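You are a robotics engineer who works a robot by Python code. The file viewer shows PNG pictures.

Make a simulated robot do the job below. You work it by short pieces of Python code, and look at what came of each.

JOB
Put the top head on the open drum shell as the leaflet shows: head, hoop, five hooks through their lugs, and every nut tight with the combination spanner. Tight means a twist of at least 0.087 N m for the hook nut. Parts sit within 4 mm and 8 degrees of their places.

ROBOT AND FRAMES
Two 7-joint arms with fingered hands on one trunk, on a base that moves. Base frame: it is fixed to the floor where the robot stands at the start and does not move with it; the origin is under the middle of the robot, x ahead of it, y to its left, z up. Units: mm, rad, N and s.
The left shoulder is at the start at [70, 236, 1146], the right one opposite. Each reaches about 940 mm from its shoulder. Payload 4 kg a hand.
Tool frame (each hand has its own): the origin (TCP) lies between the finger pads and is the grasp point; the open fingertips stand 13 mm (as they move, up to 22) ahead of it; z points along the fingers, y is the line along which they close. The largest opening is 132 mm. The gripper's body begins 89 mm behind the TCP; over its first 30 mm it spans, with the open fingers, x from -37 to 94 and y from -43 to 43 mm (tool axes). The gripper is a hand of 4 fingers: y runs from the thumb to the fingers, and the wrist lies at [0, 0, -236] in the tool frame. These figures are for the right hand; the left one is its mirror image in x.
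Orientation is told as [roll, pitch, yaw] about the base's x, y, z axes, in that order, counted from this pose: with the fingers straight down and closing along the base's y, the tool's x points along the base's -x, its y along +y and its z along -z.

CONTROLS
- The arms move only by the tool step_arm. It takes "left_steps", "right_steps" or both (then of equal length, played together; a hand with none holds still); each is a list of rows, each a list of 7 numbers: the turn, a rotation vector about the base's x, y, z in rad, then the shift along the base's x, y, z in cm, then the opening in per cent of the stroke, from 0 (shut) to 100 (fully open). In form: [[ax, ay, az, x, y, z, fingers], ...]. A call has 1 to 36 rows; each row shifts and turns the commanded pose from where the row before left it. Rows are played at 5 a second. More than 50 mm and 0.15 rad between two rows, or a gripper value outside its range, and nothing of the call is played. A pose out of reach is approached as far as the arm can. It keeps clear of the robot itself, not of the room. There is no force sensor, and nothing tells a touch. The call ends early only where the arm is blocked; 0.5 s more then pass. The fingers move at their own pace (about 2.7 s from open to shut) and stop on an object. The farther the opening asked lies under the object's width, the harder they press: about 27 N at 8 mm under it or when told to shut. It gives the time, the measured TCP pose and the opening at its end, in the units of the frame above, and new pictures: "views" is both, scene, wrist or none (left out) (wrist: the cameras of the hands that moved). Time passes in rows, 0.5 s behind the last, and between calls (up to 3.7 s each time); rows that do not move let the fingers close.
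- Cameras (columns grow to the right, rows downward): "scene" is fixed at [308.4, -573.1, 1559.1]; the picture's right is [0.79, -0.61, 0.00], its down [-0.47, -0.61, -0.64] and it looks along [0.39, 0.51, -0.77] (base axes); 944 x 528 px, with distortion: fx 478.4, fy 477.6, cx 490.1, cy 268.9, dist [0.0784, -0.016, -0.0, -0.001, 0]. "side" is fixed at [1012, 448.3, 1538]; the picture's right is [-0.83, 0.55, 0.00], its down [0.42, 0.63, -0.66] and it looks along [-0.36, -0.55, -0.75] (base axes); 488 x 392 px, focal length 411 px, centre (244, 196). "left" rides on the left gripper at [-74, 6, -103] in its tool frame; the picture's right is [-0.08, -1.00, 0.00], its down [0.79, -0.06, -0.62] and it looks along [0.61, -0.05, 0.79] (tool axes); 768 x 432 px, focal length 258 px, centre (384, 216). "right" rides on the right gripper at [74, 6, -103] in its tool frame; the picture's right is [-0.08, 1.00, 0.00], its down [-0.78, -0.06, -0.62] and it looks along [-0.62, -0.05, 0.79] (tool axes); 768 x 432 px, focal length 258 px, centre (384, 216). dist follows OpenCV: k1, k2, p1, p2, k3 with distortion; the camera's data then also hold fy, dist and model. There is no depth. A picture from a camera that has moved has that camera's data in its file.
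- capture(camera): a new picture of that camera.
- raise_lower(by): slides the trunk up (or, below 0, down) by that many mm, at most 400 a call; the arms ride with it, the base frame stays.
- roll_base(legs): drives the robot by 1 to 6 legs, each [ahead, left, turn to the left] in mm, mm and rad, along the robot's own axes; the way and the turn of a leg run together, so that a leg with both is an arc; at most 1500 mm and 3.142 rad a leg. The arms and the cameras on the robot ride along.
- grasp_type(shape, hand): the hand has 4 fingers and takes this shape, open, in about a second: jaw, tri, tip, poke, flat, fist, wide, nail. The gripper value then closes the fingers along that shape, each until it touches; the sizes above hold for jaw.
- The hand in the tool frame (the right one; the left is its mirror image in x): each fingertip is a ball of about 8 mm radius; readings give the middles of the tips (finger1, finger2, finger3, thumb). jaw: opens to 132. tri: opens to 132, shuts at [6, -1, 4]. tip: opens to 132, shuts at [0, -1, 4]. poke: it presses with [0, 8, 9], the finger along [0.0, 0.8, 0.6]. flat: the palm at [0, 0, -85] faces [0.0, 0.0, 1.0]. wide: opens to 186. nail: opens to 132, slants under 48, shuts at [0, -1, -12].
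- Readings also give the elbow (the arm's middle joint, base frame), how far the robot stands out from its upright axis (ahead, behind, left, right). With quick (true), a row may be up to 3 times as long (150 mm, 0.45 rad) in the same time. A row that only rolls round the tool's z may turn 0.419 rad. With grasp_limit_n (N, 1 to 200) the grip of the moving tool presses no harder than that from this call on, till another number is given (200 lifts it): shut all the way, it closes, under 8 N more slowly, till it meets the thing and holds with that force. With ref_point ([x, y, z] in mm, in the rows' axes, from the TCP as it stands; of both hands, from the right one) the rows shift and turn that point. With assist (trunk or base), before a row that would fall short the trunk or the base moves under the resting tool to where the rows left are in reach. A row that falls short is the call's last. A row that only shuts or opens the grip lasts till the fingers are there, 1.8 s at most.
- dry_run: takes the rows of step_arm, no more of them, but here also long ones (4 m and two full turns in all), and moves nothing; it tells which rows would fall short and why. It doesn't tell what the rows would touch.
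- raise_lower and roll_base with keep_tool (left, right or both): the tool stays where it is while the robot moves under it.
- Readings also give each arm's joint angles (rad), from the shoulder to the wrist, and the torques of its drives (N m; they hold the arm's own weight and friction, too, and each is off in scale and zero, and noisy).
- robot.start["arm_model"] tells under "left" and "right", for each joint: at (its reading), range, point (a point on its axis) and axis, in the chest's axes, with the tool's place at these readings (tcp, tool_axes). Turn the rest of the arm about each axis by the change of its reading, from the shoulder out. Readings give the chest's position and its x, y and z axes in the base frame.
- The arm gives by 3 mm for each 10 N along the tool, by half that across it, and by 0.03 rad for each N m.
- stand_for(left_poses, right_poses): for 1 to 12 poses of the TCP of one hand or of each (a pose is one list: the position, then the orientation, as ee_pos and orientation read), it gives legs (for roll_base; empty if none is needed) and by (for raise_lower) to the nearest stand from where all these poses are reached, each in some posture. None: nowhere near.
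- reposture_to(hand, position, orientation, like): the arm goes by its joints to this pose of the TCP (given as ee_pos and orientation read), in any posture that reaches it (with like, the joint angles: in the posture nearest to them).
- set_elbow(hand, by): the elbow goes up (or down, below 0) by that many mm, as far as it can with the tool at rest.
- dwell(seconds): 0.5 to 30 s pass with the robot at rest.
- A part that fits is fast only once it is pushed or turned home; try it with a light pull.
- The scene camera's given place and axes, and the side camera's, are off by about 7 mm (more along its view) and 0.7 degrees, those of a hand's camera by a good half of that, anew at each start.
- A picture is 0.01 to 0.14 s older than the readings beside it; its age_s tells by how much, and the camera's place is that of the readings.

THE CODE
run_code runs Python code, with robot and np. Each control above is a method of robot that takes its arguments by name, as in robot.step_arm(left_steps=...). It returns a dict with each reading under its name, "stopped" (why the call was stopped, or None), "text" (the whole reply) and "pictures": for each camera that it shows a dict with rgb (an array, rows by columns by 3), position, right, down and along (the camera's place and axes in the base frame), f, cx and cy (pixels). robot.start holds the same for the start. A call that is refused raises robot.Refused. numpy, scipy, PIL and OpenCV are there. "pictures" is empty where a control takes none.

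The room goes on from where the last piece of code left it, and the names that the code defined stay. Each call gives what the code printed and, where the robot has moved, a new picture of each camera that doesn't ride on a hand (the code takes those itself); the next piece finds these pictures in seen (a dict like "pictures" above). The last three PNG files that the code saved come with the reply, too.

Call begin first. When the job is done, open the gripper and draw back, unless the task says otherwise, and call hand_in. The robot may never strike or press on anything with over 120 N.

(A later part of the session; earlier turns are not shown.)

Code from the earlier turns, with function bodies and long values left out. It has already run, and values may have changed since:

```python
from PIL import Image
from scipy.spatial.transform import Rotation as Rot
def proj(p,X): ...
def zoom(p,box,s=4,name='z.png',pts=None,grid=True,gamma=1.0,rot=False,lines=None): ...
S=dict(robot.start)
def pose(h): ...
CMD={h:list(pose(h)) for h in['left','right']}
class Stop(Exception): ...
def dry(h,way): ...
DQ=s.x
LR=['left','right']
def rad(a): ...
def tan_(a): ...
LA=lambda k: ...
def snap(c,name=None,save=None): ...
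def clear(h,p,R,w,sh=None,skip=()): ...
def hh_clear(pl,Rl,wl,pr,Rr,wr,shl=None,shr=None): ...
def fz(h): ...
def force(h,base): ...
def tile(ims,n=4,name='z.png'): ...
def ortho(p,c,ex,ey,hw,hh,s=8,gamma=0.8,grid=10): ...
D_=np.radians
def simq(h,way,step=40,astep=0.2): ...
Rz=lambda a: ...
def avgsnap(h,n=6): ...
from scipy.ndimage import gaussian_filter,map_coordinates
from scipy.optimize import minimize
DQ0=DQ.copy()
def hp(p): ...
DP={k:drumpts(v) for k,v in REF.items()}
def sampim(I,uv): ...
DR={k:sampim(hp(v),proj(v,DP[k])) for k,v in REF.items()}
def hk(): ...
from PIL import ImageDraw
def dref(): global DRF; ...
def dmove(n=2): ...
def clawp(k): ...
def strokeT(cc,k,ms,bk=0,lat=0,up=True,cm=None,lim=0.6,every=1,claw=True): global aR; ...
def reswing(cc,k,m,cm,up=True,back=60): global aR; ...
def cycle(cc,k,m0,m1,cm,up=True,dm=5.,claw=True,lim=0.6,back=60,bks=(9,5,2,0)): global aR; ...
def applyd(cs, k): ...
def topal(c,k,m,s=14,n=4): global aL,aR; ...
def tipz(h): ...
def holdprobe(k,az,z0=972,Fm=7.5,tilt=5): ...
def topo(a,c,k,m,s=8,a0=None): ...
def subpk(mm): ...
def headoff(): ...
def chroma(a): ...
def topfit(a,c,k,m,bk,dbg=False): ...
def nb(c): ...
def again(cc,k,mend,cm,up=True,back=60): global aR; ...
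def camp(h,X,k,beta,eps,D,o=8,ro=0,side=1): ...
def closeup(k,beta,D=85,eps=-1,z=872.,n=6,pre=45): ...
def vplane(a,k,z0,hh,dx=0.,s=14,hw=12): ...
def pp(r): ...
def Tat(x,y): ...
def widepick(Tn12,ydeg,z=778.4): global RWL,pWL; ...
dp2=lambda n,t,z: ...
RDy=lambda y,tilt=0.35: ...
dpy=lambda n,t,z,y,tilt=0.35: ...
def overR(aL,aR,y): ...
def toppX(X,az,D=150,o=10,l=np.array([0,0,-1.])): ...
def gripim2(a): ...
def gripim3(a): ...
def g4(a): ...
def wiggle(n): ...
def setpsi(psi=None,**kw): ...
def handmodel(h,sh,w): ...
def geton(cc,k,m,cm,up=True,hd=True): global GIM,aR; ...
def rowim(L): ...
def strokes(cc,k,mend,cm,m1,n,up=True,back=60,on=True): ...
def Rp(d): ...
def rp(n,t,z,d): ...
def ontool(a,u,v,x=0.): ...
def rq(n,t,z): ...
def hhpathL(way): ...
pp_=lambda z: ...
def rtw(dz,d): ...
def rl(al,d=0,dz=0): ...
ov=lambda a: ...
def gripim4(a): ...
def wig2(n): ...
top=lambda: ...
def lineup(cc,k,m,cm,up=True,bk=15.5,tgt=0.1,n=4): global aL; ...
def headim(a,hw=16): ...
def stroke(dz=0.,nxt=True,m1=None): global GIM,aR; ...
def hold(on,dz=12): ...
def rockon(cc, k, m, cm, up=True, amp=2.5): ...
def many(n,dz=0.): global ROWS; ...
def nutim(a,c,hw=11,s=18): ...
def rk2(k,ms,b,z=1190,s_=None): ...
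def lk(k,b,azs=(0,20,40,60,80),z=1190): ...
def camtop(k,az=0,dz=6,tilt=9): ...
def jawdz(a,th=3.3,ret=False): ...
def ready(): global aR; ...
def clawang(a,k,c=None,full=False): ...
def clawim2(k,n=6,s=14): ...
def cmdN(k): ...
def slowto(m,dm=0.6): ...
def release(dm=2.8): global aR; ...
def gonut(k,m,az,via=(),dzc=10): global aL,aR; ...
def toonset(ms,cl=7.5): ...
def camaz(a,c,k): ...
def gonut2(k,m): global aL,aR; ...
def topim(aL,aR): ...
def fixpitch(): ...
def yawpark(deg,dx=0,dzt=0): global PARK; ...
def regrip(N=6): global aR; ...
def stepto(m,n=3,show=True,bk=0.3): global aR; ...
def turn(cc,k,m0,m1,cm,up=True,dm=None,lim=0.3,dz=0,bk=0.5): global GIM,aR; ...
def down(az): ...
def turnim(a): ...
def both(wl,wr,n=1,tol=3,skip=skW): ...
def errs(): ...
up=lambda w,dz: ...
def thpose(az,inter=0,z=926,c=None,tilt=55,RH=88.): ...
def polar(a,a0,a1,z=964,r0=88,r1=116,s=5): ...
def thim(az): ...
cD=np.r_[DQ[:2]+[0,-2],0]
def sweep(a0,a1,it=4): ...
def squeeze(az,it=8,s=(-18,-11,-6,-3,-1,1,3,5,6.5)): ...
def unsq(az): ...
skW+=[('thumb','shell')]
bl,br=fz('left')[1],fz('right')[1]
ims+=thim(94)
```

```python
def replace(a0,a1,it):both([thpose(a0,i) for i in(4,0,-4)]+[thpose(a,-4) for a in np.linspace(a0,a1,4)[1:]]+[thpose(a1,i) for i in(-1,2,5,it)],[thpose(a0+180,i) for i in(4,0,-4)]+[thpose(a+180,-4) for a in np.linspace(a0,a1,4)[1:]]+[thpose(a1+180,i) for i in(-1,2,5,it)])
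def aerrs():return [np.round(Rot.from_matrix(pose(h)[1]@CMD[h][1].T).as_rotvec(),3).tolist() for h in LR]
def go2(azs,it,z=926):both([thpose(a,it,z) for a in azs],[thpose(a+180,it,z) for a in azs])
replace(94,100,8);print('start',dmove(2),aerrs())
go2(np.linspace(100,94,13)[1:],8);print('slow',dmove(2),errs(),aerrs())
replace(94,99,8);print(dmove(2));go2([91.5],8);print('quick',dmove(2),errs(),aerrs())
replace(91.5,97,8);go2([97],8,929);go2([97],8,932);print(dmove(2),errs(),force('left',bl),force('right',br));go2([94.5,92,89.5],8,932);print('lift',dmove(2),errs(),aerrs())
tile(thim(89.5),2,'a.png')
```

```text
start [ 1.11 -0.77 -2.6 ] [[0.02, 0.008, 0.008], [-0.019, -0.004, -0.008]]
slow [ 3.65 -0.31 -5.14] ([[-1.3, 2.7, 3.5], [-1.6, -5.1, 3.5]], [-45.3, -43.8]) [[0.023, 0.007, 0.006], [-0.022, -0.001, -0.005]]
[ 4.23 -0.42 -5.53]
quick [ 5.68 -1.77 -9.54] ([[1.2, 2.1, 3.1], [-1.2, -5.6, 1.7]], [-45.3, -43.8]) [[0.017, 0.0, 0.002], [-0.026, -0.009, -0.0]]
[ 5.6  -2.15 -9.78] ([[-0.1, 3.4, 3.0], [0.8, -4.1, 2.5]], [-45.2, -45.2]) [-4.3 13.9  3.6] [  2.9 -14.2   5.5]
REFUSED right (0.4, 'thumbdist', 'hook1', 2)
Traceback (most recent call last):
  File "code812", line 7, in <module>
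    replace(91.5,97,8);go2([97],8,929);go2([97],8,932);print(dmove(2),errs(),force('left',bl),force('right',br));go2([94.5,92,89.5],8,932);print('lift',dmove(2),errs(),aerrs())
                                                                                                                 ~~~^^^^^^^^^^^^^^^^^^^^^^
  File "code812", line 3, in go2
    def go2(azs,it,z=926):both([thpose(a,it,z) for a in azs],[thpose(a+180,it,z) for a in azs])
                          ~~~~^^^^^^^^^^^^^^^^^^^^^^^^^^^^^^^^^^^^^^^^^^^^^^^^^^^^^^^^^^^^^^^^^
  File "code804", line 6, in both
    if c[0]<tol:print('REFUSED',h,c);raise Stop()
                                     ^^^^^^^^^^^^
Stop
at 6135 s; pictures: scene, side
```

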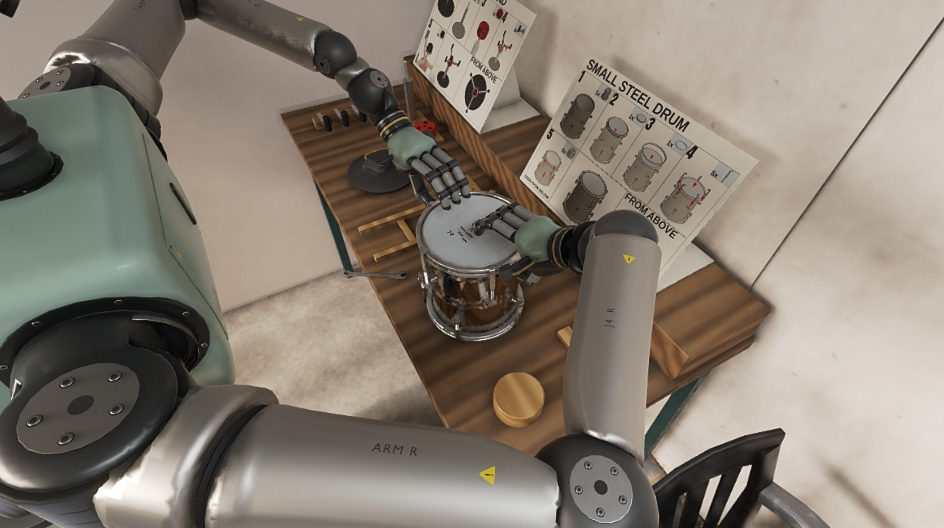

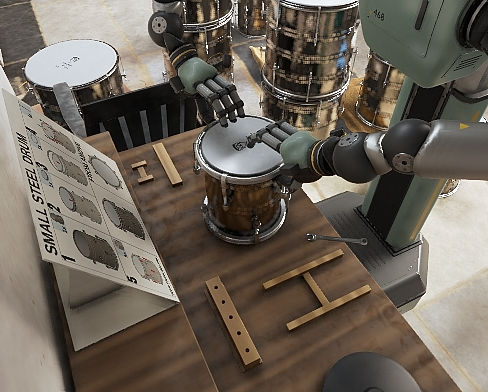

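```python
SH=0;TW={'az':97.,'on':True}
def track(guess=0.,n=1):
    global SH,cD
    best=None
    for g_ in sorted({0.,0.55*guess,guess}):
        DRF['x']=np.array([0,0,D_(g_)*100]);d=dmove(n) if best is None else dmove(n);c=dcost(DRF['x'])
        if best is None or c<best[0]:best=(c,DRF['x'].copy(),d)
        if abs(d[2]-guess)<1.0 and g_!=0:break
    DRF['x']=best[1];x=DRF['x'];DQ[:2]+=x[:2];DQ[4]+=x[2]/100
    if DQ[4]-DQ0[4]<-D_(30):DQ[4]+=D_(72);SH+=1
    if DQ[4]-DQ0[4]>D_(42):DQ[4]-=D_(72);SH-=1
    dref1();cD=np.r_[DQ[:2]+[0,-2],0];return best[2]
def dref1():
    global DRF
    DRF={}
    for k_ in('scene','side'):
        a=avgsnap(k_,1);c=np.r_[DQ0[:2],0];Q=(DP[k_]-c)@Rz(DQ[4]-DQ0[4]).T+np.r_[DQ[:2],0];DRF[k_]=(Q,sampim(hp(a),proj(a,Q)))
    DRF['c']=np.r_[DQ[:2],0];DRF['x']=np.zeros(3)
def dcost(x):
    c=DRF['c'];s=0
    for k_ in('scene','side'):
        a=snap(k_);Q=(DRF[k_][0]-c)@Rz(x[2]/100).T+c+[x[0],x[1],0];d=sampim(hp(a),proj(a,Q))-DRF[k_][1];s+=np.log1p((d/0.1)**2).mean()
    return s
def turned():return np.degrees(DQ[4]-DQ0[4])-72*SH
def gapoff(az):return (az-np.degrees(DQ[4]))%36-18
skW+=[('thumb','hook')]
dmove(2);applyd([],0);cD=np.r_[DQ[:2]+[0,-2],0];print(turned(),gapoff(97))
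az=97.
for i in range(7):
    go2([az-3.5,az-7],8,932);az-=7;d=track(-7);print(az,d,round(turned(),1),'gapoff',round(gapoff(az),1),np.round(DQ[:2],1),errs()[0])
    if gapoff(az)<-7:break
TW['az']=az;tile(thim(az),2,'a.png');print([round(np.degrees(LA(k))%360,1) for k in range(5)])
```

```text
10.361814478128704 7.846220919857785
90.0 [ 2.41 -2.45 -4.09] 6.3 gapoff 4.9 [663. -86.] [[1.3, 3.3, 2.8], [0.0, -4.6, 2.6]]
83.0 [ 2.57 -3.61 -1.39] 4.9 gapoff -0.7 [665.5 -89.6] [[1.7, 1.9, 1.8], [0.4, -4.5, 3.0]]
76.0 [ 2.31 -3.41 -0.83] 4.0 gapoff -6.8 [667.8 -93. ] [[3.2, 2.1, 2.9], [0.5, -4.7, 3.8]]
69.0 [ 3.82 -3.35 -3.21] 0.8 gapoff -10.6 [671.7 -96.3] [[4.1, 1.9, 2.5], [-1.3, -4.2, 1.6]]
[np.float64(169.6), np.float64(241.6), np.float64(313.6), np.float64(25.6), np.float64(97.6)]
at 6165 s; pictures: scene, side, a.png
```

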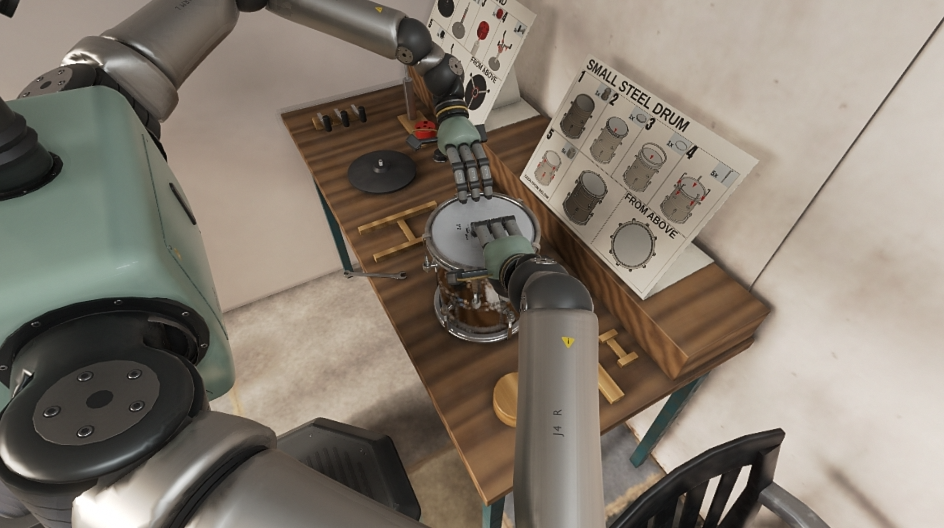

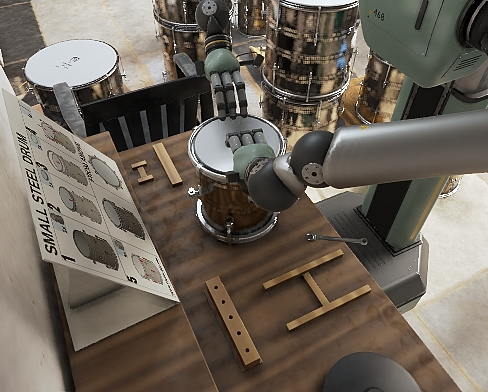

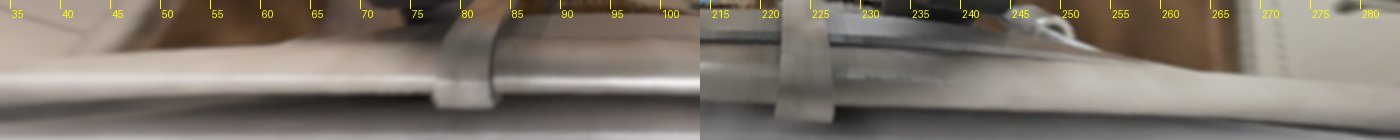

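```python
def clawaz(a,a0,a1):
    an=np.arange(a0,a1,0.1);rs=np.arange(93,105,0.5);Q=cD+rs[:,None,None]*np.stack([np.cos(D_(an)),np.sin(D_(an)),0*an],-1)[None]+[0,0,964];g=np.sqrt(a['rgb'].astype(float).mean(2)+10)
    I=sampim(g,proj(a,Q.reshape(-1,3))).reshape(len(rs),-1);G=gaussian_filter(np.abs(np.gradient(I,axis=1)).mean(0),2.5);s=np.sqrt(G[:-54]*G[54:]);i=s.argmax();return an[i]+2.7,s[i]/np.median(s)
def setrot(la):
    # la: true azimuth (deg) of hook 0
    global SH
    TW['la']=la;SH=int(np.round((np.degrees(DQ0[4])+6-la)/72));DQ[4]=D_(la+72*SH);DQ[:2]=cD[:2]+[0,1.5]
def seeclaws(az):
    la=TW['la'];e=[]
    for h,a_ in(('left',az),('right',az+180)):
        p=a_+((la-a_+36)%72-36);x,q=clawaz(snap(h),p-11,p+11);e.append((round(x-p,1),round(q,1)))
    ok=[x for x,q in e if q>2.2]
    if ok:setrot(la+np.mean(ok))
    return e
CT=np.array([657.,-76,0])
def wheel(a1,st=10.5,z=932):
    global cD
    az=TW['az']
    while abs(az-a1)>0.1:
        d=np.clip(a1-az,-st,st);v=CT-cD;n=int(np.ceil(abs(d)/3.6));c0=cD.copy();c1=cD+v*min(1,2.5/max(np.linalg.norm(v),1e-6));fs=np.linspace(0,1,n+1)[1:]
        both([thpose(az+d*f,8,z,c0+(c1-c0)*f) for f in fs],[thpose(az+180+d*f,8,z,c0+(c1-c0)*f) for f in fs],skip=skW+[('thumb','flange'),('thumb','lug')]);cD=c1;az+=d;TW['az']=az;setrot(TW['la']+d)
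        e=seeclaws(az);print(round(az,1),e,'la',round(TW['la'],1),'gapoff',round(gapoff(az),1),np.round(cD[:2],1))
        if abs(gapoff(az))>9.5:print('near rod');return False
    return True
setrot(152.5);print(seeclaws(69),TW)
for h,o in(('left',0),('right',180)):print(dry(h,[thpose(a+o,8,932) for a in(60,52,44)])[:150])
wheel(46);tile(thim(TW['az']),2,'a.png')
```

```text
[(np.float64(-0.3), np.float64(7.5)), (np.float64(-0.5), np.float64(6.5))] {'az': 69.0, 'on': True, 'la': np.float64(152.1)}
every row is in reach
left fingertips at the last pose, as now bent (base frame): [[685.0, -57.0, 1001.0], [701.0, -74.0, 1001.0], [717.0, -90.0, 1001
every row is in reach
right fingertips at the last pose, as now bent (base frame): [[627.0, -107.0, 1000.0], [643.0, -124.0, 1000.0], [659.0, -140.0, 
58.5 [(np.float64(-2.1), np.float64(5.1)), (np.float64(2.8), np.float64(6.4))] la 142.0 gapoff 6.6 [670.3 -96.3]
48.0 [(np.float64(-1.7), np.float64(5.9)), (np.float64(5.5), np.float64(2.6))] la 133.4 gapoff 4.7 [668.9 -94.2]
46.0 [(np.float64(-4.5), np.float64(4.6)), (np.float64(6.5), np.float64(2.6))] la 132.4 gapoff 3.7 [667.5 -92.1]
at 6173 s; pictures: scene, side, a.png
```

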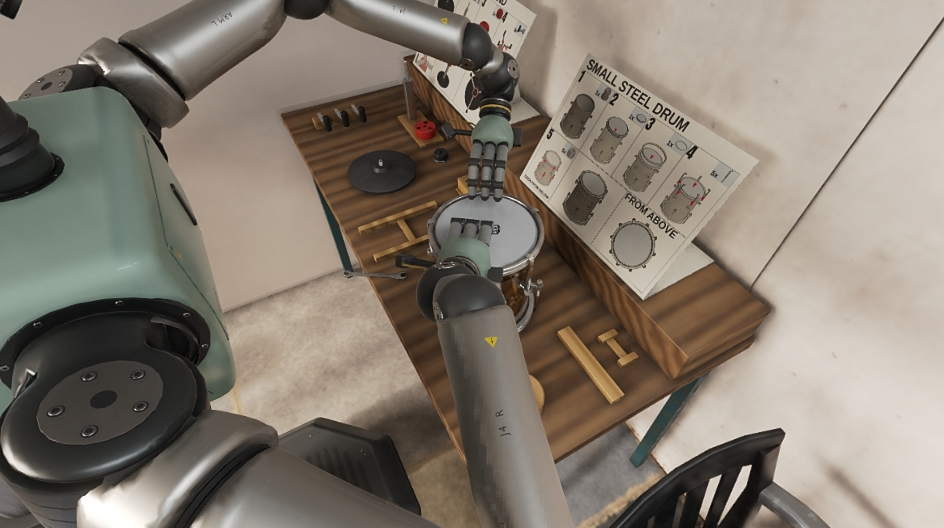

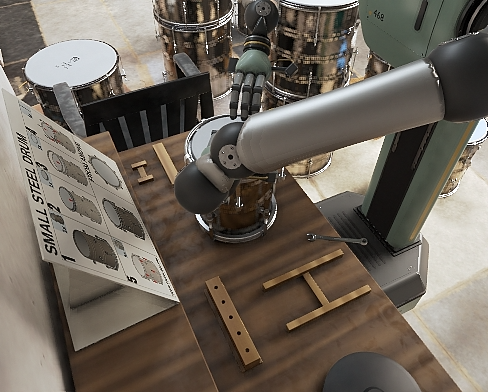

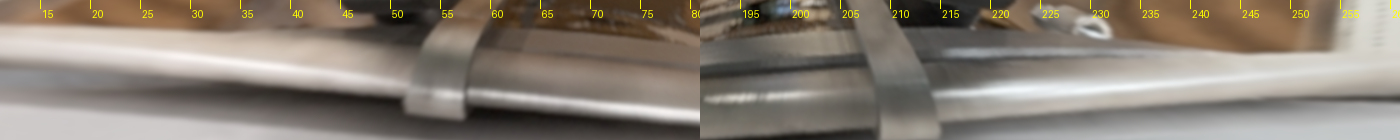

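```python
def seeclaws(az):
    global cD
    la=TW['la'];e=[];P=[]
    for h,a_ in(('left',az),('right',az+180)):
        p=a_+((la-a_+36)%72-36);x,q=clawaz(snap(h),p-11,p+11);e.append((round(float(x-p),1),round(float(q),1)));P.append(p)
    if min(q for x,q in e)>2.2:
        t=tan_(D_(az));A=np.array([[1,np.degrees(t@tan_(D_(p))/99)] for p in P]);s=np.linalg.solve(A,[x for x,q in e]);TW['off']=s[1];setrot(la+s[0])
    else:TW['off']=0.
    return e
def wheel(a1,st=10.5,z=932):
    global cD
    az=TW['az']
    while abs(az-a1)>0.1:
        d=np.clip(a1-az,-st,st);u=rad(D_(az+d/2));t=tan_(D_(az+d/2));n=max(2,int(np.ceil(abs(d)/3.6)));c0=cD.copy()
        c1=cD+u*np.clip((CT-cD)@u,-3,3)+t*(TW.get('off',0)-np.clip((CT-cD)@t*0.3,-2,2));fs=np.linspace(0,1,n+1)[1:]
        both([thpose(az+d*f,8,z,c0+(c1-c0)*f) for f in fs],[thpose(az+180+d*f,8,z,c0+(c1-c0)*f) for f in fs],skip=skW+[('thumb','flange'),('thumb','lug')]);cD=c1;az+=d;TW['az']=az;setrot(TW['la']+d)
        e=seeclaws(az);print(round(az,1),e,'la',round(TW['la'],1),'gapoff',round(gapoff(az),1),np.round(cD[:2],1),'off',round(TW['off'],1))
        if abs(gapoff(az))>9.5:print('near rod');return False
    return True
def letgo():
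    global cD
    az=TW['az'];c0=cD.copy();c1=cD+TW.get('off',0)*tan_(D_(az));L=[(5,930,0),(1,928,0),(-4,926,0),(-12,926,0.5),(-24,926,1),(-36,926,1)]
    both([thpose(az,i,z,c0+(c1-c0)*f) for i,z,f in L],[thpose(az+180,i,z,c0+(c1-c0)*f) for i,z,f in L],skip=skW+[('thumb','flange')]);cD=c1;TW['off']=0.;setrot(TW['la'])
def around(a1):
    azs=np.linspace(TW['az'],a1,int(abs(a1-TW['az'])/7.5)+2)[1:];both([thpose(a,-36) for a in azs],[thpose(a+180,-36) for a in azs],skip=[]);TW['az']=a1
def take(push=0):
    global cD
    az=TW['az'];print(seeclaws(az),TW);cD=cD+TW['off']*tan_(D_(az));TW['off']=0.;setrot(TW['la']);u=rad(D_(az));c0=cD.copy();c1=cD+push*u
    L=[(-24,924,0),(-14,922,0),(-8,922,0),(-4,922,0)]+[(-3,922,f) for f in np.linspace(0,1,int(abs(push)/4)+2)[1:]]+[(-1,922,1),(2,923,1),(4,925,1),(6,928,1),(8,931,1)]
    both([thpose(az,i,z,c0+(c1-c0)*f) for i,z,f in L],[thpose(az+180,i,z,c0+(c1-c0)*f) for i,z,f in L],skip=skW+[('thumb','flange'),('thumb','hoop'),('thumb','lug')],tol=0);cD=c1;setrot(TW['la']);print(seeclaws(az),TW)
CT=np.array([661.,-78,0]);print(seeclaws(46),TW);letgo();print(cD)
for h,o in(('left',0),('right',180)):print(dry(h,[thpose(a+o,-36) for a in(70,95,115)]+[thpose(115+o,8,c=CT)])[:150])
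around(114.);take(22);tile(thim(TW['az']),2,'a.png')
```

```text
[(-7.7, 2.8), (-5.5, 1.5)] {'az': np.float64(46.0), 'on': True, 'la': np.float64(132.35), 'off': 0.0}
[667.547 -92.073   0.   ]
every row is in reach
left fingertips at the last pose, as now bent (base frame): [[625.0, -55.0, 995.0], [646.0, -45.0, 995.0], [667.0, -36.0, 995.0]
every row is in reach
right fingertips at the last pose, as now bent (base frame): [[655.0, -121.0, 994.0], [676.0, -112.0, 994.0], [697.0, -102.0, 99
[(0.2, 2.9), (-7.6, 1.6)] {'az': 114.0, 'on': True, 'la': np.float64(132.35), 'off': 0.0}
[(0.5, 1.5), (-8.3, 1.8)] {'az': 114.0, 'on': True, 'la': np.float64(132.35), 'off': 0.0}
at 6187 s; pictures: scene, side, a.png
```

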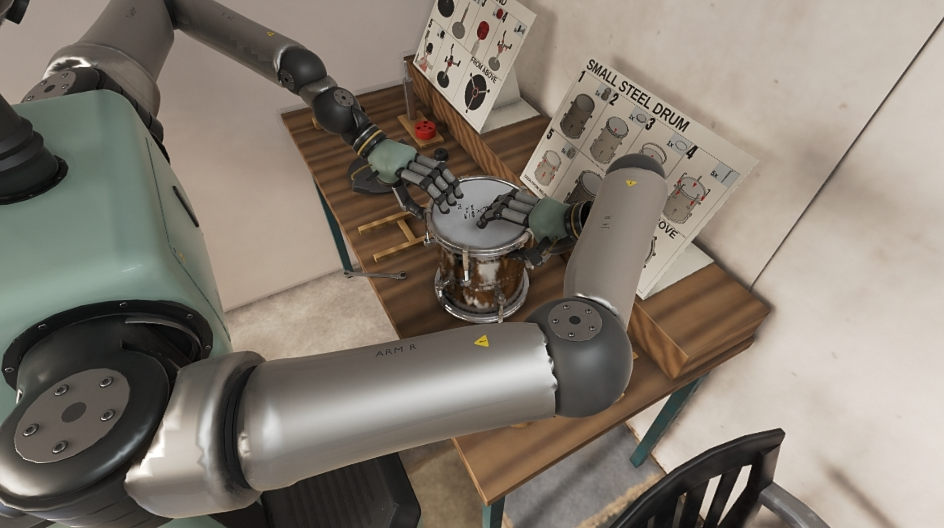

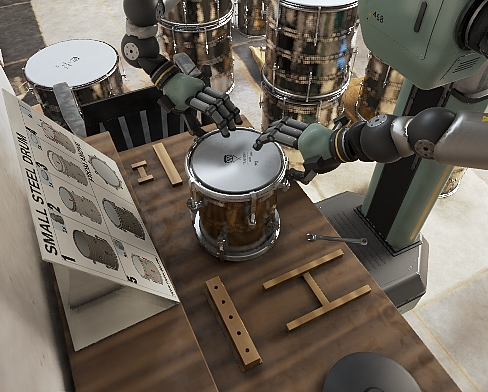

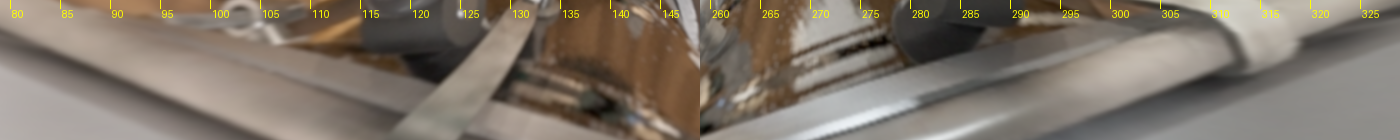

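```python
al,ar=avgsnap('left',2),avgsnap('right',2);g=lambda a:Image.fromarray((255*(a['rgb']/255.)**0.7).astype(np.uint8));tile([g(al),g(ar)],2,'a.png');print(errs(),cD)
ims=[ortho(avgsnap(c_,2),np.array([690,-65,963.]),np.array([0,-1.,0]),np.array([1.,0,0]),140,140,s=2,grid=20,gamma=0.8) for c_ in('scene','side')];tile(ims,2,'b.png')
for h in LR:p,R=pose(h);print(h,np.round(p+R@np.array(S[h+'_fingertips'][3])))
```

```text
([[1.6, -3.4, 1.6], [-0.0, 0.5, -1.5]], [-42.6, -44.8]) [658.599 -71.975   0.   ]
left [625.   5. 933.]
right [ 695. -154.  929.]
at 6192 s; pictures: a.png, b.png
```

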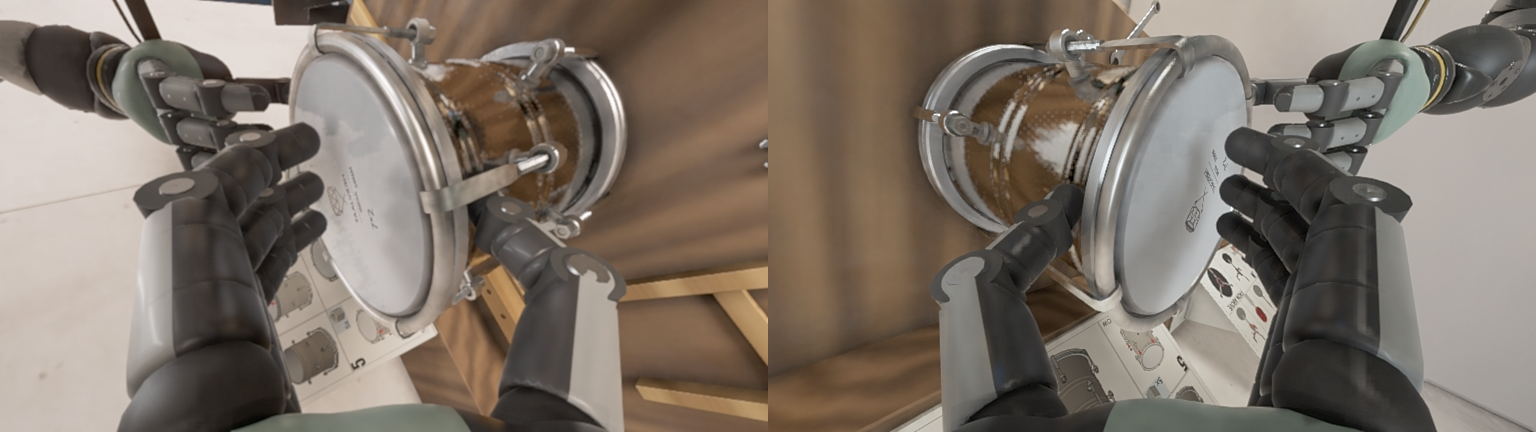

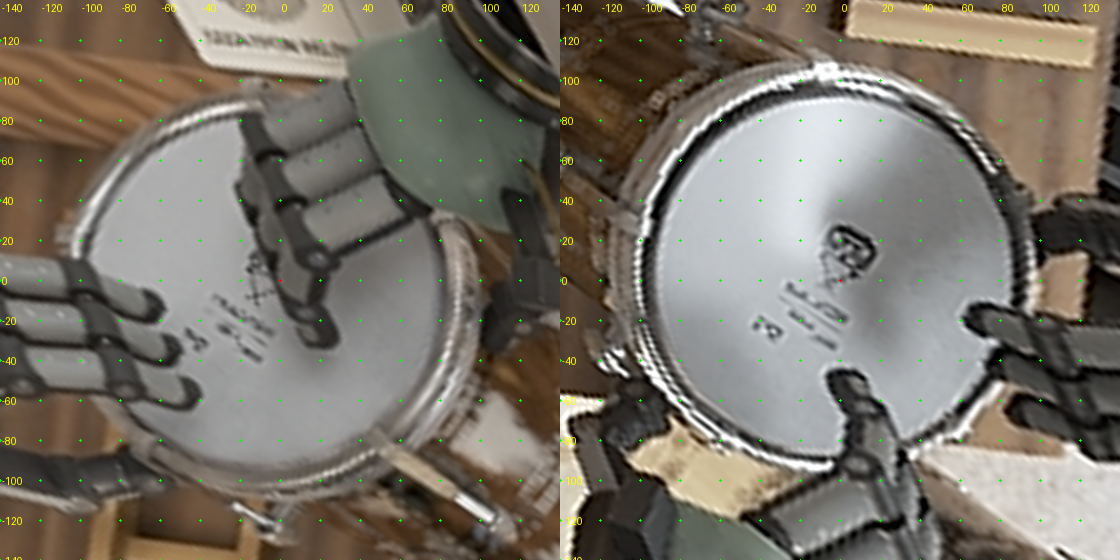

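```python
oL,oR=CMD['left'],CMD['right']
both([(oL[0]+[0,0,-4]+6*rad(D_(110)),oL[1]),(oL[0]+[0,0,-4]+45*rad(D_(112)),oL[1])],[(oR[0]+[0,0,-4]+6*rad(D_(280)),oR[1]),(oR[0]+[0,0,-4]+40*rad(D_(280)),oR[1])],3,tol=-99)
def dpose(c0,la0,rng=12,show=False,A=None):
    A=A or [snap('left'),snap('right')];Gs=[gaussian_filter(np.sqrt(a['rgb'].astype(float).mean(2)+10),0.7) for a in A];an=np.radians(np.arange(0,360,3.));U=np.c_[np.cos(an),np.sin(an),0*an]
    def val(i,Q):
        uv=proj(A[i],Q);ok=(uv[:,0]>2)&(uv[:,0]<765)&(uv[:,1]>2)&(uv[:,1]<429);return sampim(Gs[i],uv)*ok,ok
    def sc(c):
        s=0;X=np.r_[c[:2],962.]
        for i in range(len(A)):
            v1,o1=val(i,X+84.5*U);v2,o2=val(i,X+90.5*U+[0,0,-1]);v3,o3=val(i,X+97*U+[0,0,2]);s+=(np.clip(np.minimum(v1-v2,3),-1,3)*(o1&o2)+0.5*np.clip(v3-v2,-1,2)*(o2&o3)).mean()
        return -s
    g=min((sc(c0[:2]+[u,v]),u,v) for u in np.arange(-rng,rng+.1,2) for v in np.arange(-rng,rng+.1,2));x0=c0[:2]+g[1:];r=minimize(sc,x0,method='Nelder-Mead',options=dict(xatol=0.1,initial_simplex=x0+[[0,0],[1,0],[0,1]]));c=np.r_[r.x,0]
    an=np.arange(0,360,0.2);rs=np.arange(94,104,0.7);T=np.zeros(360)
    for i in range(len(A)):
        Q=c+rs[:,None,None]*np.stack([np.cos(D_(an)),np.sin(D_(an)),0*an],-1)[None]+[0,0,965];I,ok=val(i,Q.reshape(-1,3));I=I.reshape(len(rs),-1);ok=ok.reshape(len(rs),-1).all(0)
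        Gd=gaussian_filter(np.abs(np.gradient(I,axis=1)).mean(0)*(ok&np.roll(ok,3)&np.roll(ok,-3)),2,mode='wrap');Gd=np.minimum(Gd,np.percentile(Gd,97));s=np.sqrt(np.roll(Gd,13)*np.roll(Gd,-14));T+=s.reshape(5,360).sum(0)
    d=(np.arange(360)*0.2-la0+36)%72-36;T2=np.where(np.abs(d)<rng,T,0);i=T2.argmax();la=la0+d[i]
    if show:
        ims=[]
        for a in A:
            im=ortho(a,c+[0,0,964],np.array([0,-1.,0]),np.array([1.,0,0]),115,115,s=2,grid=1000,gamma=0.8);dd=ImageDraw.Draw(im);dd.ellipse([230-175,230-175,230+175,230+175],outline=(0,255,255))
            for k in range(5):v=rad(D_(la+72*k));dd.line([230-v[1]*170,230-v[0]*170,230-v[1]*215,230-v[0]*215],fill=(255,0,255))
            ims.append(im)
        tile(ims,2,'a.png')
    return c,la,round(-r.fun,2),round(T[i]/np.median(T),2)
print(dpose(np.array([690,-58,0.]),146,16,True))
```

```text
(array([700.57 , -53.531,   0.   ]), np.float64(147.6), np.float64(2.21), np.float64(1.97))
at 6199 s; pictures: scene, side, a.png
```

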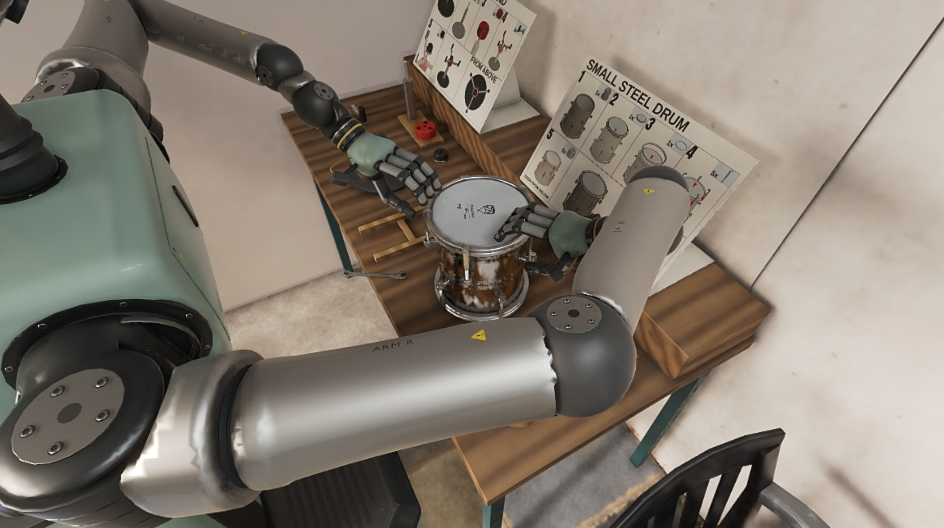

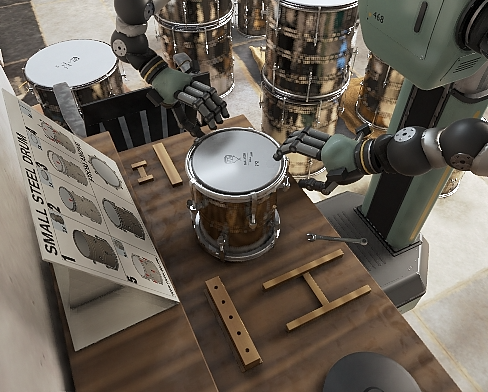

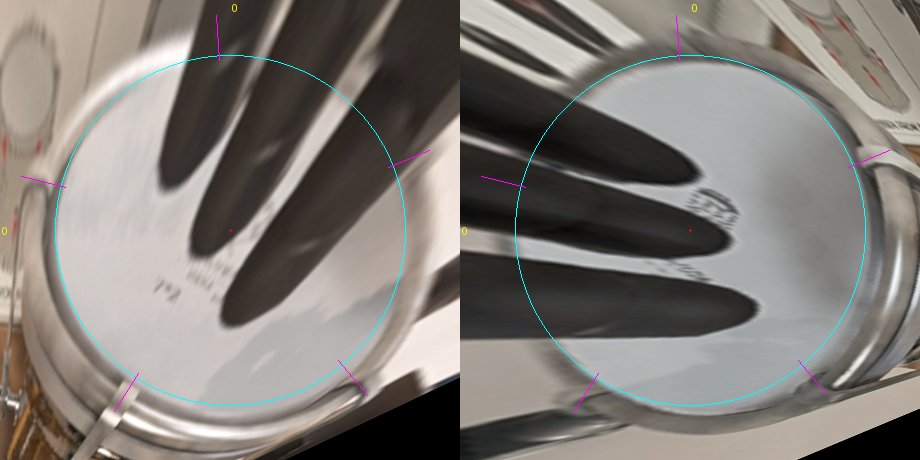

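```python
skW2=skW+[('thumb','flange'),('thumb','hoop'),('thumb','lug')]
def look(rng=6,show=False):
    c,la,q1,q2=dpose(cD,TW['la'],rng,show)
    if q1<1.2 or q2<1.3:print('poor fit',c,la,q1,q2);dpose(cD,TW['la'],rng,True);raise Stop()
    TW['c']=c;setrot(la);DQ[:2]=c[:2];return np.round(c[:2],1).tolist(),round(float(la),1),float(q1),float(q2)
def goW(L,skip=None,tol=3):both([thpose(a,i,z,c) for a,i,z,c in L],[thpose(a+180,i,z,c) for a,i,z,c in L],skip=skW2 if skip is None else skip,tol=tol)
def take():
    global cD
    az=TW['az'];print('take',look(),round(gapoff(az),1));cD=TW['c'].copy();goW([(az,i,z,cD) for i,z in((-26,924),(-16,922),(-9,922),(-4,922))]);look();cD=TW['c'].copy()
    goW([(az,i,z,cD) for i,z in((-2,922),(0,922),(2,923),(4,925),(6,928),(8,931))]);print(look(),np.round(cD[:2],1))
def wheel(a1,st=10.5,z=932,mx=3):
    global cD
    az=TW['az']
    while abs(az-a1)>0.1:
        d=np.clip(a1-az,-st,st);u=rad(D_(az+d/2));t=tan_(D_(az+d/2));n=max(2,int(np.ceil(abs(d)/3.6)));c0=cD.copy();cm=TW['c']
        c1=cm+u*np.clip((CT-cm)@u,-mx,mx)-t*np.clip((CT-cm)@t*0.2,-1.5,1.5)
        goW([(az+d*f,8,z,c0+(c1-c0)*f) for f in np.linspace(0,1,n+1)[1:]]);cD=c1;az+=d;TW['az']=az;setrot(TW['la']+d)
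        r=look();print(round(az,1),r,'gapoff',round(gapoff(az),1),'off',round((TW['c']-cD)@tan_(D_(az)),1))
        if abs(gapoff(az))>9.5:print('near rod');return False
    return True
def slide(maxd=40):
    global cD
    az=TW['az'];u=rad(D_(az));t=tan_(D_(az));done=0
    while done<maxd and abs((CT-TW['c'])@u)>3:
        s=np.clip((CT-TW['c'])@u,-10,10);c0=cD.copy();c1=TW['c']+u*s;goW([(az,8,932,c0+(c1-c0)*f) for f in(0.33,0.66,1)],tol=-3);cD=c1;done+=abs(s);print('slide',look(),round(gapoff(az),1))
def letgo():
    global cD
    az=TW['az'];c0=cD.copy();c1=TW['c'];goW([(az,i,z,c0+(c1-c0)*f) for i,z,f in((5,930,0),(1,928,0),(-4,926,0),(-12,926,0.5),(-24,926,1),(-36,926,1))],tol=0);cD=c1.copy();print('free',look())
def around(a1):
    azs=np.linspace(TW['az'],a1,int(abs(a1-TW['az'])/7.5)+2)[1:];goW([(a,-36,926,cD) for a in azs],skip=[]);TW['az']=a1
cD=np.array([700.6,-53.5,0]);setrot(147.6);TW['c']=cD.copy()
for h,o in(('left',0),('right',180)):print(dry(h,[thpose(112+o,-45),thpose(98+o,-36)]+[thpose(a+o,8,932) for a in(98,70,48)])[:150])
both([thpose(114,-50)],[thpose(284,-45)],2,skip=[]);both([thpose(98,-36)],[thpose(278,-36)],3,skip=[]);TW['az']=98.
take();wheel(77);look(show=True)
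```

```text
every row is in reach
left fingertips at the last pose, as now bent (base frame): [[711.0, -12.0, 1001.0], [728.0, -27.0, 1001.0], [745.0, -43.0, 1001
every row is in reach
right fingertips at the last pose, as now bent (base frame): [[656.0, -66.0, 1000.0], [673.0, -81.0, 1000.0], [690.0, -97.0, 100
take ([701.4, -54.8], 146.0, 2.17, 2.42) 6.0
([701.7, -54.3], 145.8, 2.51, 1.76) [701.4 -53.9]
poor fit [708.521 -55.312   0.   ] 140.60000000000002 2.69 1.08
Traceback (most recent call last):
  File "code818", line 34, in <module>
    take();wheel(77);look(show=True)
           ~~~~~^^^^
  File "code818", line 18, in wheel
    r=look();print(round(az,1),r,'gapoff',round(gapoff(az),1),'off',round((TW['c']-cD)@tan_(D_(az)),1))
  File "code818", line 4, in look
    if q1<1.2 or q2<1.3:print('poor fit',c,la,q1,q2);dpose(cD,TW['la'],rng,True);raise Stop()
                                                                                 ^^^^^^^^^^^^
Stop
at 6208 s; pictures: scene, side, a.png
```

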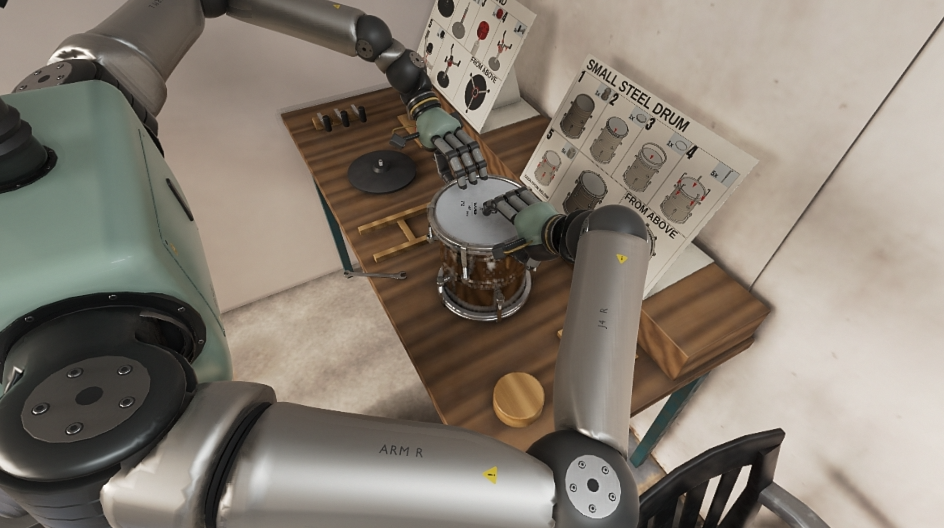

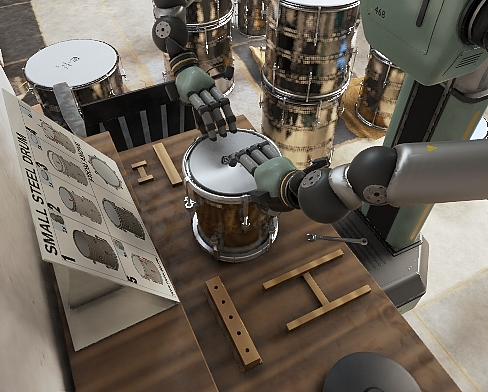

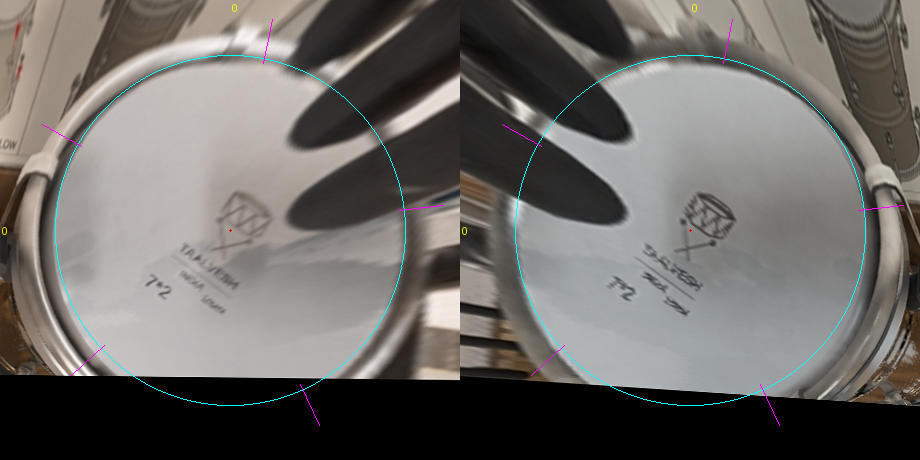

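```python
TW['az']=87.5;TW['c']=np.array([708.5,-55.3,0]);setrot(142.5);DQ[:2]=TW['c'][:2];letgo();print(TW)
def thpose(az,inter=0,z=887,c=None,tilt=65,RH=88.):
    c=cD if c is None else c;u=rad(D_(az));Z=np.array([0,0,1.]);y=-u*np.cos(D_(tilt))+Z*np.sin(D_(tilt));zz=-u*np.sin(D_(tilt))-Z*np.cos(D_(tilt));R=np.c_[np.cross(y,zz),y,zz]
    return c+(RH+8-inter)*u+[0,0,z]-R@np.array([0,-65.5,4.]),R
aR_=TW['la']+144+12.5-180;print(aR_,hh_clear(*thpose(90,4),112,*thpose(270,4),112))
for h,o in(('left',0),('right',180)):
    w=[thpose(87.5+o,-50,895)+(85,),thpose(aR_+o,-40)]+[thpose(a+o,3,c=cD+(CT-cD)*f) for a,f in((aR_,0),(95,0.5),(70,1),(50,1))];print(dry(h,w)[:130],simq(h,w),clear(h,*thpose(aR_+o,3),112,skip=[('thumbtip','shell'),('thumbdist','shell')]),clear(h,*thpose(aR_+o,3),112,skip=[('thumb','')]),clear(h,*thpose(aR_+o,-40),112))
```

```text
free ([707.4, -55.9], 142.6, 2.25, 1.8)
{'az': 87.5, 'on': True, 'la': np.float64(142.60000000000002), 'off': 0.0, 'c': array([707.372, -55.928,   0.   ])}
119.10000000000002 (58.2, 'fintip', 'fintip')
every row is in reach
left fingertips at the last pose, as now bent (base frame): [[675.0, -30.0, 984.0], [693.0, -44.0, 984.0], [ ((0.22, 4, 3), (-8, 'hook4', 24), array([ 1.71,  0.55, -2.21,  1.16, -0.46,  1.43,  0.66])) (18.1, 'thumb', 'shell') (32.5, 'fintip', 'shell') (32.5, 'fintip', 'shell')
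every row is in reach
right fingertips at the last pose, as now bent (base frame): [[612.0, -98.0, 983.0], [629.0, -113.0, 983.0], ((0.18, 4, 13), (24, 'hook2', 24), array([ 1.37,  1.03, -1.84,  2.33, -0.08, -0.37,  1.32])) (5.1, 'thumbdist', 'lug2') (32.5, 'fintip', 'shell') (22.4, 'thumbtip', 'lug2')
at 6211 s; pictures: scene, side
```

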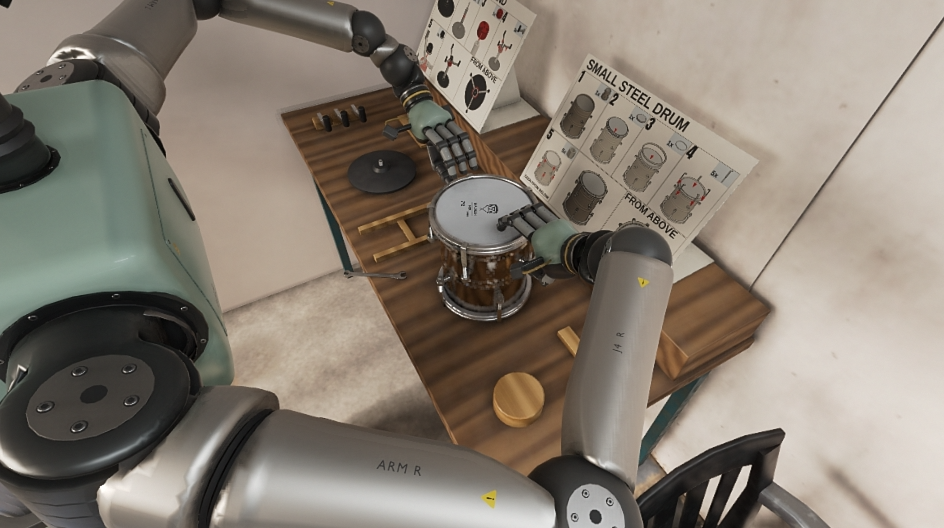

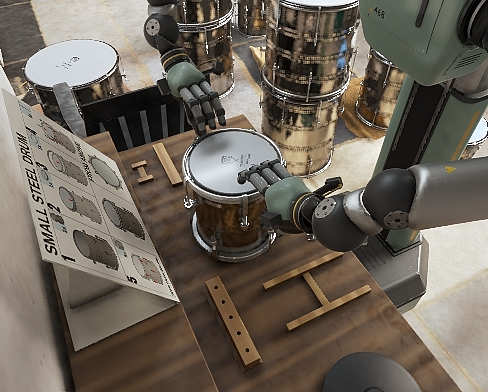

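```python
def thpose(az,inter=0,z=887,c=None,tilt=56,RH=88.):
    c=cD if c is None else c;u=rad(D_(az));Z=np.array([0,0,1.]);y=-u*np.cos(D_(tilt))+Z*np.sin(D_(tilt));zz=-u*np.sin(D_(tilt))-Z*np.cos(D_(tilt));R=np.c_[np.cross(y,zz),y,zz]
    return c+(RH+8-inter)*u+[0,0,z]-R@np.array([0,-65.5,4.]),R
skL=[('thumbtip','shell'),('thumbdist','shell'),('thumb','lug'),('thumb','hook')]
def look(rng=7,show=False):
    c,la,q1,q2=dpose(cD,TW['la'],rng,show)
    if q1<1.0 or q2<1.25:print('poor fit',c,la,q1,q2);dpose(cD,TW['la'],rng,True);raise Stop()
    TW['c']=c;setrot(la);DQ[:2]=c[:2];return np.round(c[:2],1).tolist(),round(float(la),1),float(q1),float(q2)
def lugaz():
    # left-thumb azimuth at which the pushing thumb (TW['p']: 0 left, 180 right) just touches its lug
    a=TW['la']-TW['sg']*9.5-TW['p'];return TW['az']+((a-TW['az']+36)%72-36)
def around(a1):
    azs=np.linspace(TW['az'],a1,int(abs(a1-TW['az'])/7.5)+2)[1:];goW([(a,-40,887,cD) for a in azs],skip=[]);TW['az']=a1
def take():
    global cD
    print('take',look());cD=TW['c'].copy();az=lugaz()-3*TW['sg'];goW([(az,i,887,cD) for i in(-40,-30,-20,-12,-6)],skip=skL[:2],tol=2);look();cD=TW['c'].copy();TW['az']=az
    goW([(az,i,887,cD) for i in(-3,-1,1,2.5,4)],skip=skL);print(look(),np.round(cD[:2],1))
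def wheel(a1,st=9,mx=5,back=0):
    global cD
    sg=TW['sg']
    while (a1-lugaz())*sg>0.7:
        a0=TW['az'];az=lugaz()+np.clip(a1-lugaz(),-st,st);u=rad(D_(az));t=sg*tan_(D_(az+TW['p']));c0=cD.copy();cm=TW['c'];f0=min(1,abs(az-a0)/st)
        c1=cm+f0*(u*np.clip((CT-cm)@u,-mx,mx)+t*np.clip((CT-cm)@t,-back,7));la=TW['la']+az-lugaz()
        goW([(a0+(az-a0)*f,4,887,c0+(c1-c0)*f) for f in np.linspace(0,1,5)[1:]],skip=skL,tol=-3);cD=c1;TW['az']=az;setrot(la)
        r=look();print(round(az,1),r,'lag',round((az-lugaz())*sg,1),'off',round((TW['c']-cD)@t,1))
        if abs(az-lugaz())>7:print('lost the lug');raise Stop()
def letgo():
    global cD
    az=TW['az']-2.5*TW['sg'];c0=cD.copy();c1=TW['c'];goW([(TW['az']+(az-TW['az'])*g,i,887,c0+(c1-c0)*f) for i,f,g in((1,0,0),(-3,0,0.5),(-8,0.5,1),(-18,1,1),(-29,1,1),(-40,1,1))],skip=skL,tol=-3);cD=c1.copy();TW['az']=az;print('free',look())
TW.update(sg=-1,p=180);cD=TW['c'].copy()
both([thpose(87.5,-55,905)+(85,)],[thpose(267.5,-55,905)+(85,)],6,skip=[]);goW([(87.5,-40,887,cD)]*2,skip=[]);print(S['left_fingertips'],S['right_fingertips'])
around(119.);take();wheel(lugaz()-18);look(show=True)
```

```text
[[-23.2, 62.2, 6.5], [-0.2, 63.3, 6.3], [23.2, 62.7, 6.3], [0.1, -65.5, 4.2]] [[22.7, 64.3, 5.6], [0.0, 64.0, 5.1], [-22.8, 63.9, 5.4], [0.2, -65.5, 3.7]]
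take ([707.9, -53.6], 142.6, 1.44, 2.97)
([708.3, -54.7], 142.4, 1.54, 2.25) [708.7 -54.1]
106.9 ([705.7, -60.3], 136.0, 1.79, 2.67) lag 2.6 off -2.9
100.5 ([700.3, -63.0], 133.2, 1.95, 2.59) lag 6.2 off 0.8
97.9 ([694.2, -63.8], 131.2, 1.96, 3.05) lag 6.8 off 4.2
97.9 ([689.1, -64.1], 130.4, 2.21, 2.86) lag 6.0 off 5.0
97.9 ([684.6, -63.9], 130.4, 1.94, 3.23) lag 6.0 off 4.5
97.9 ([679.6, -64.1], 129.6, 1.97, 2.89) lag 5.2 off 5.0
97.9 ([675.8, -64.3], 130.6, 1.98, 2.76) lag 6.2 off 3.8
97.9 ([669.7, -64.5], 128.2, 1.66, 3.21) lag 3.8 off 6.1
97.9 ([665.1, -64.3], 124.4, 1.9, 2.8) lag -0.0 off 4.6
at 6237 s; pictures: scene, side, a.png
```

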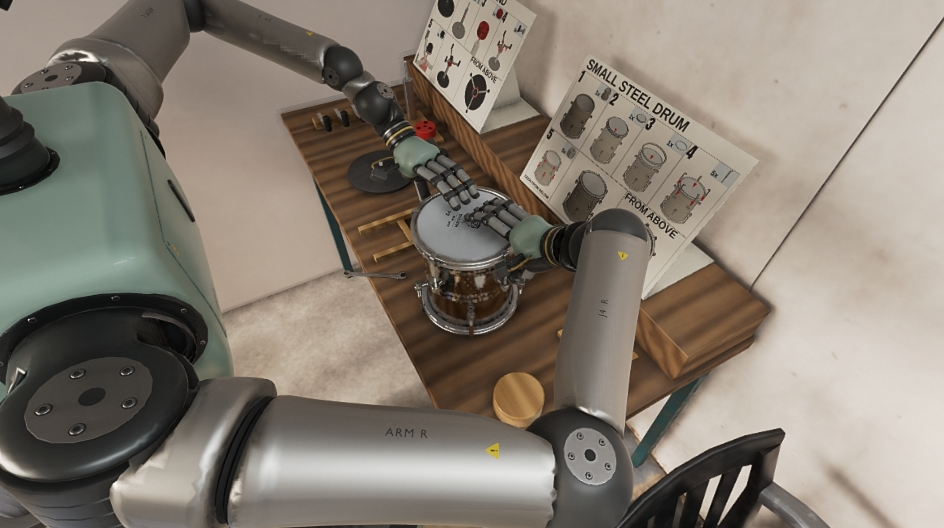

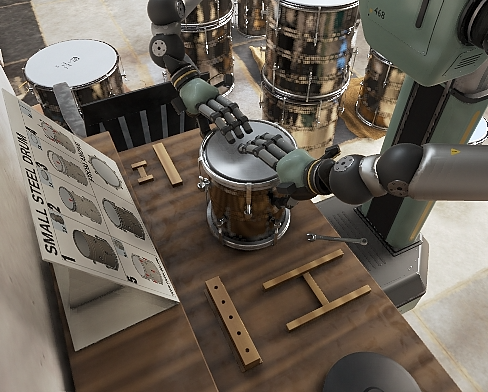

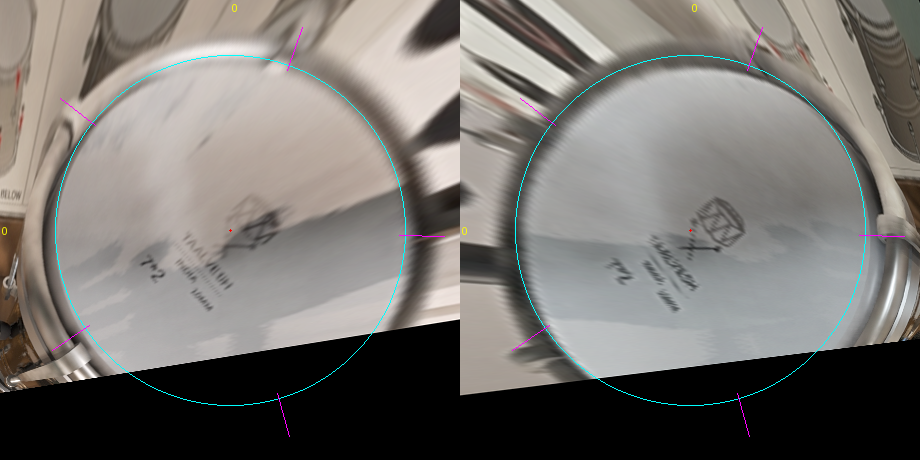

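```python
def footfit(c0,rng=12):
    I={k:hp(N_) for k,N_ in((k,snap(k)) for k in('scene','side')) for _ in[FA.__setitem__(k,N_)]};out=[]
    def cost(x,ks):
        s=0
        for k in ks:
            m=DP[k][:,2]<764;d=sampim(I[k],proj(FA[k],DP[k][m]+[x[0],x[1],0]))-DR[k][m];s+=np.log1p((d/0.15)**2).mean()
        return s
    x0=c0[:2]-DQ0[:2];K=('scene','side');g=min((cost(x0+[u,v],K),u,v) for u in np.arange(-rng,rng+.1,2) for v in np.arange(-rng,rng+.1,2));x0=x0+g[1:]
    f=lambda ks:minimize(lambda x:cost(x,ks),x0,method='Nelder-Mead',options=dict(initial_simplex=x0+[[0,0],[1,0],[0,1]],xatol=0.1,fatol=1e-3)).x+DQ0[:2]
    return np.r_[f(K),0],[np.round(f((k,)),1).tolist() for k in K]
FA={};print({k:(DP[k][:,2]<764).sum() for k in DP},footfit(cD),cD,TW)
for h in LR:p,R=pose(h);T=p+R@np.array(S[h+'_fingertips'][3]);print(h,np.round(T,1),np.round(p-CMD[h][0],1))
a=avgsnap('right',2);zoom(a,(180,90,480,300),3,None,gamma=0.7).save('a.png')
```

```text
{'scene': np.int64(728), 'side': np.int64(750)} (array([653.232, -67.421,   0.   ]), [[653.4, -67.5], [653.1, -67.4]]) [669.712 -64.453   0.   ] {'az': np.float64(97.9), 'on': True, 'la': np.float64(124.2), 'off': 0.0, 'c': array([664.204, -64.128,   0.   ]), 'sg': -1, 'p': 180}
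left [657.5  29.5 888.7] [1.4 0.  2.3]
right [ 681.8 -158.6  889. ] [-1.7 -0.7  1.6]
at 6242 s; pictures: a.png
```

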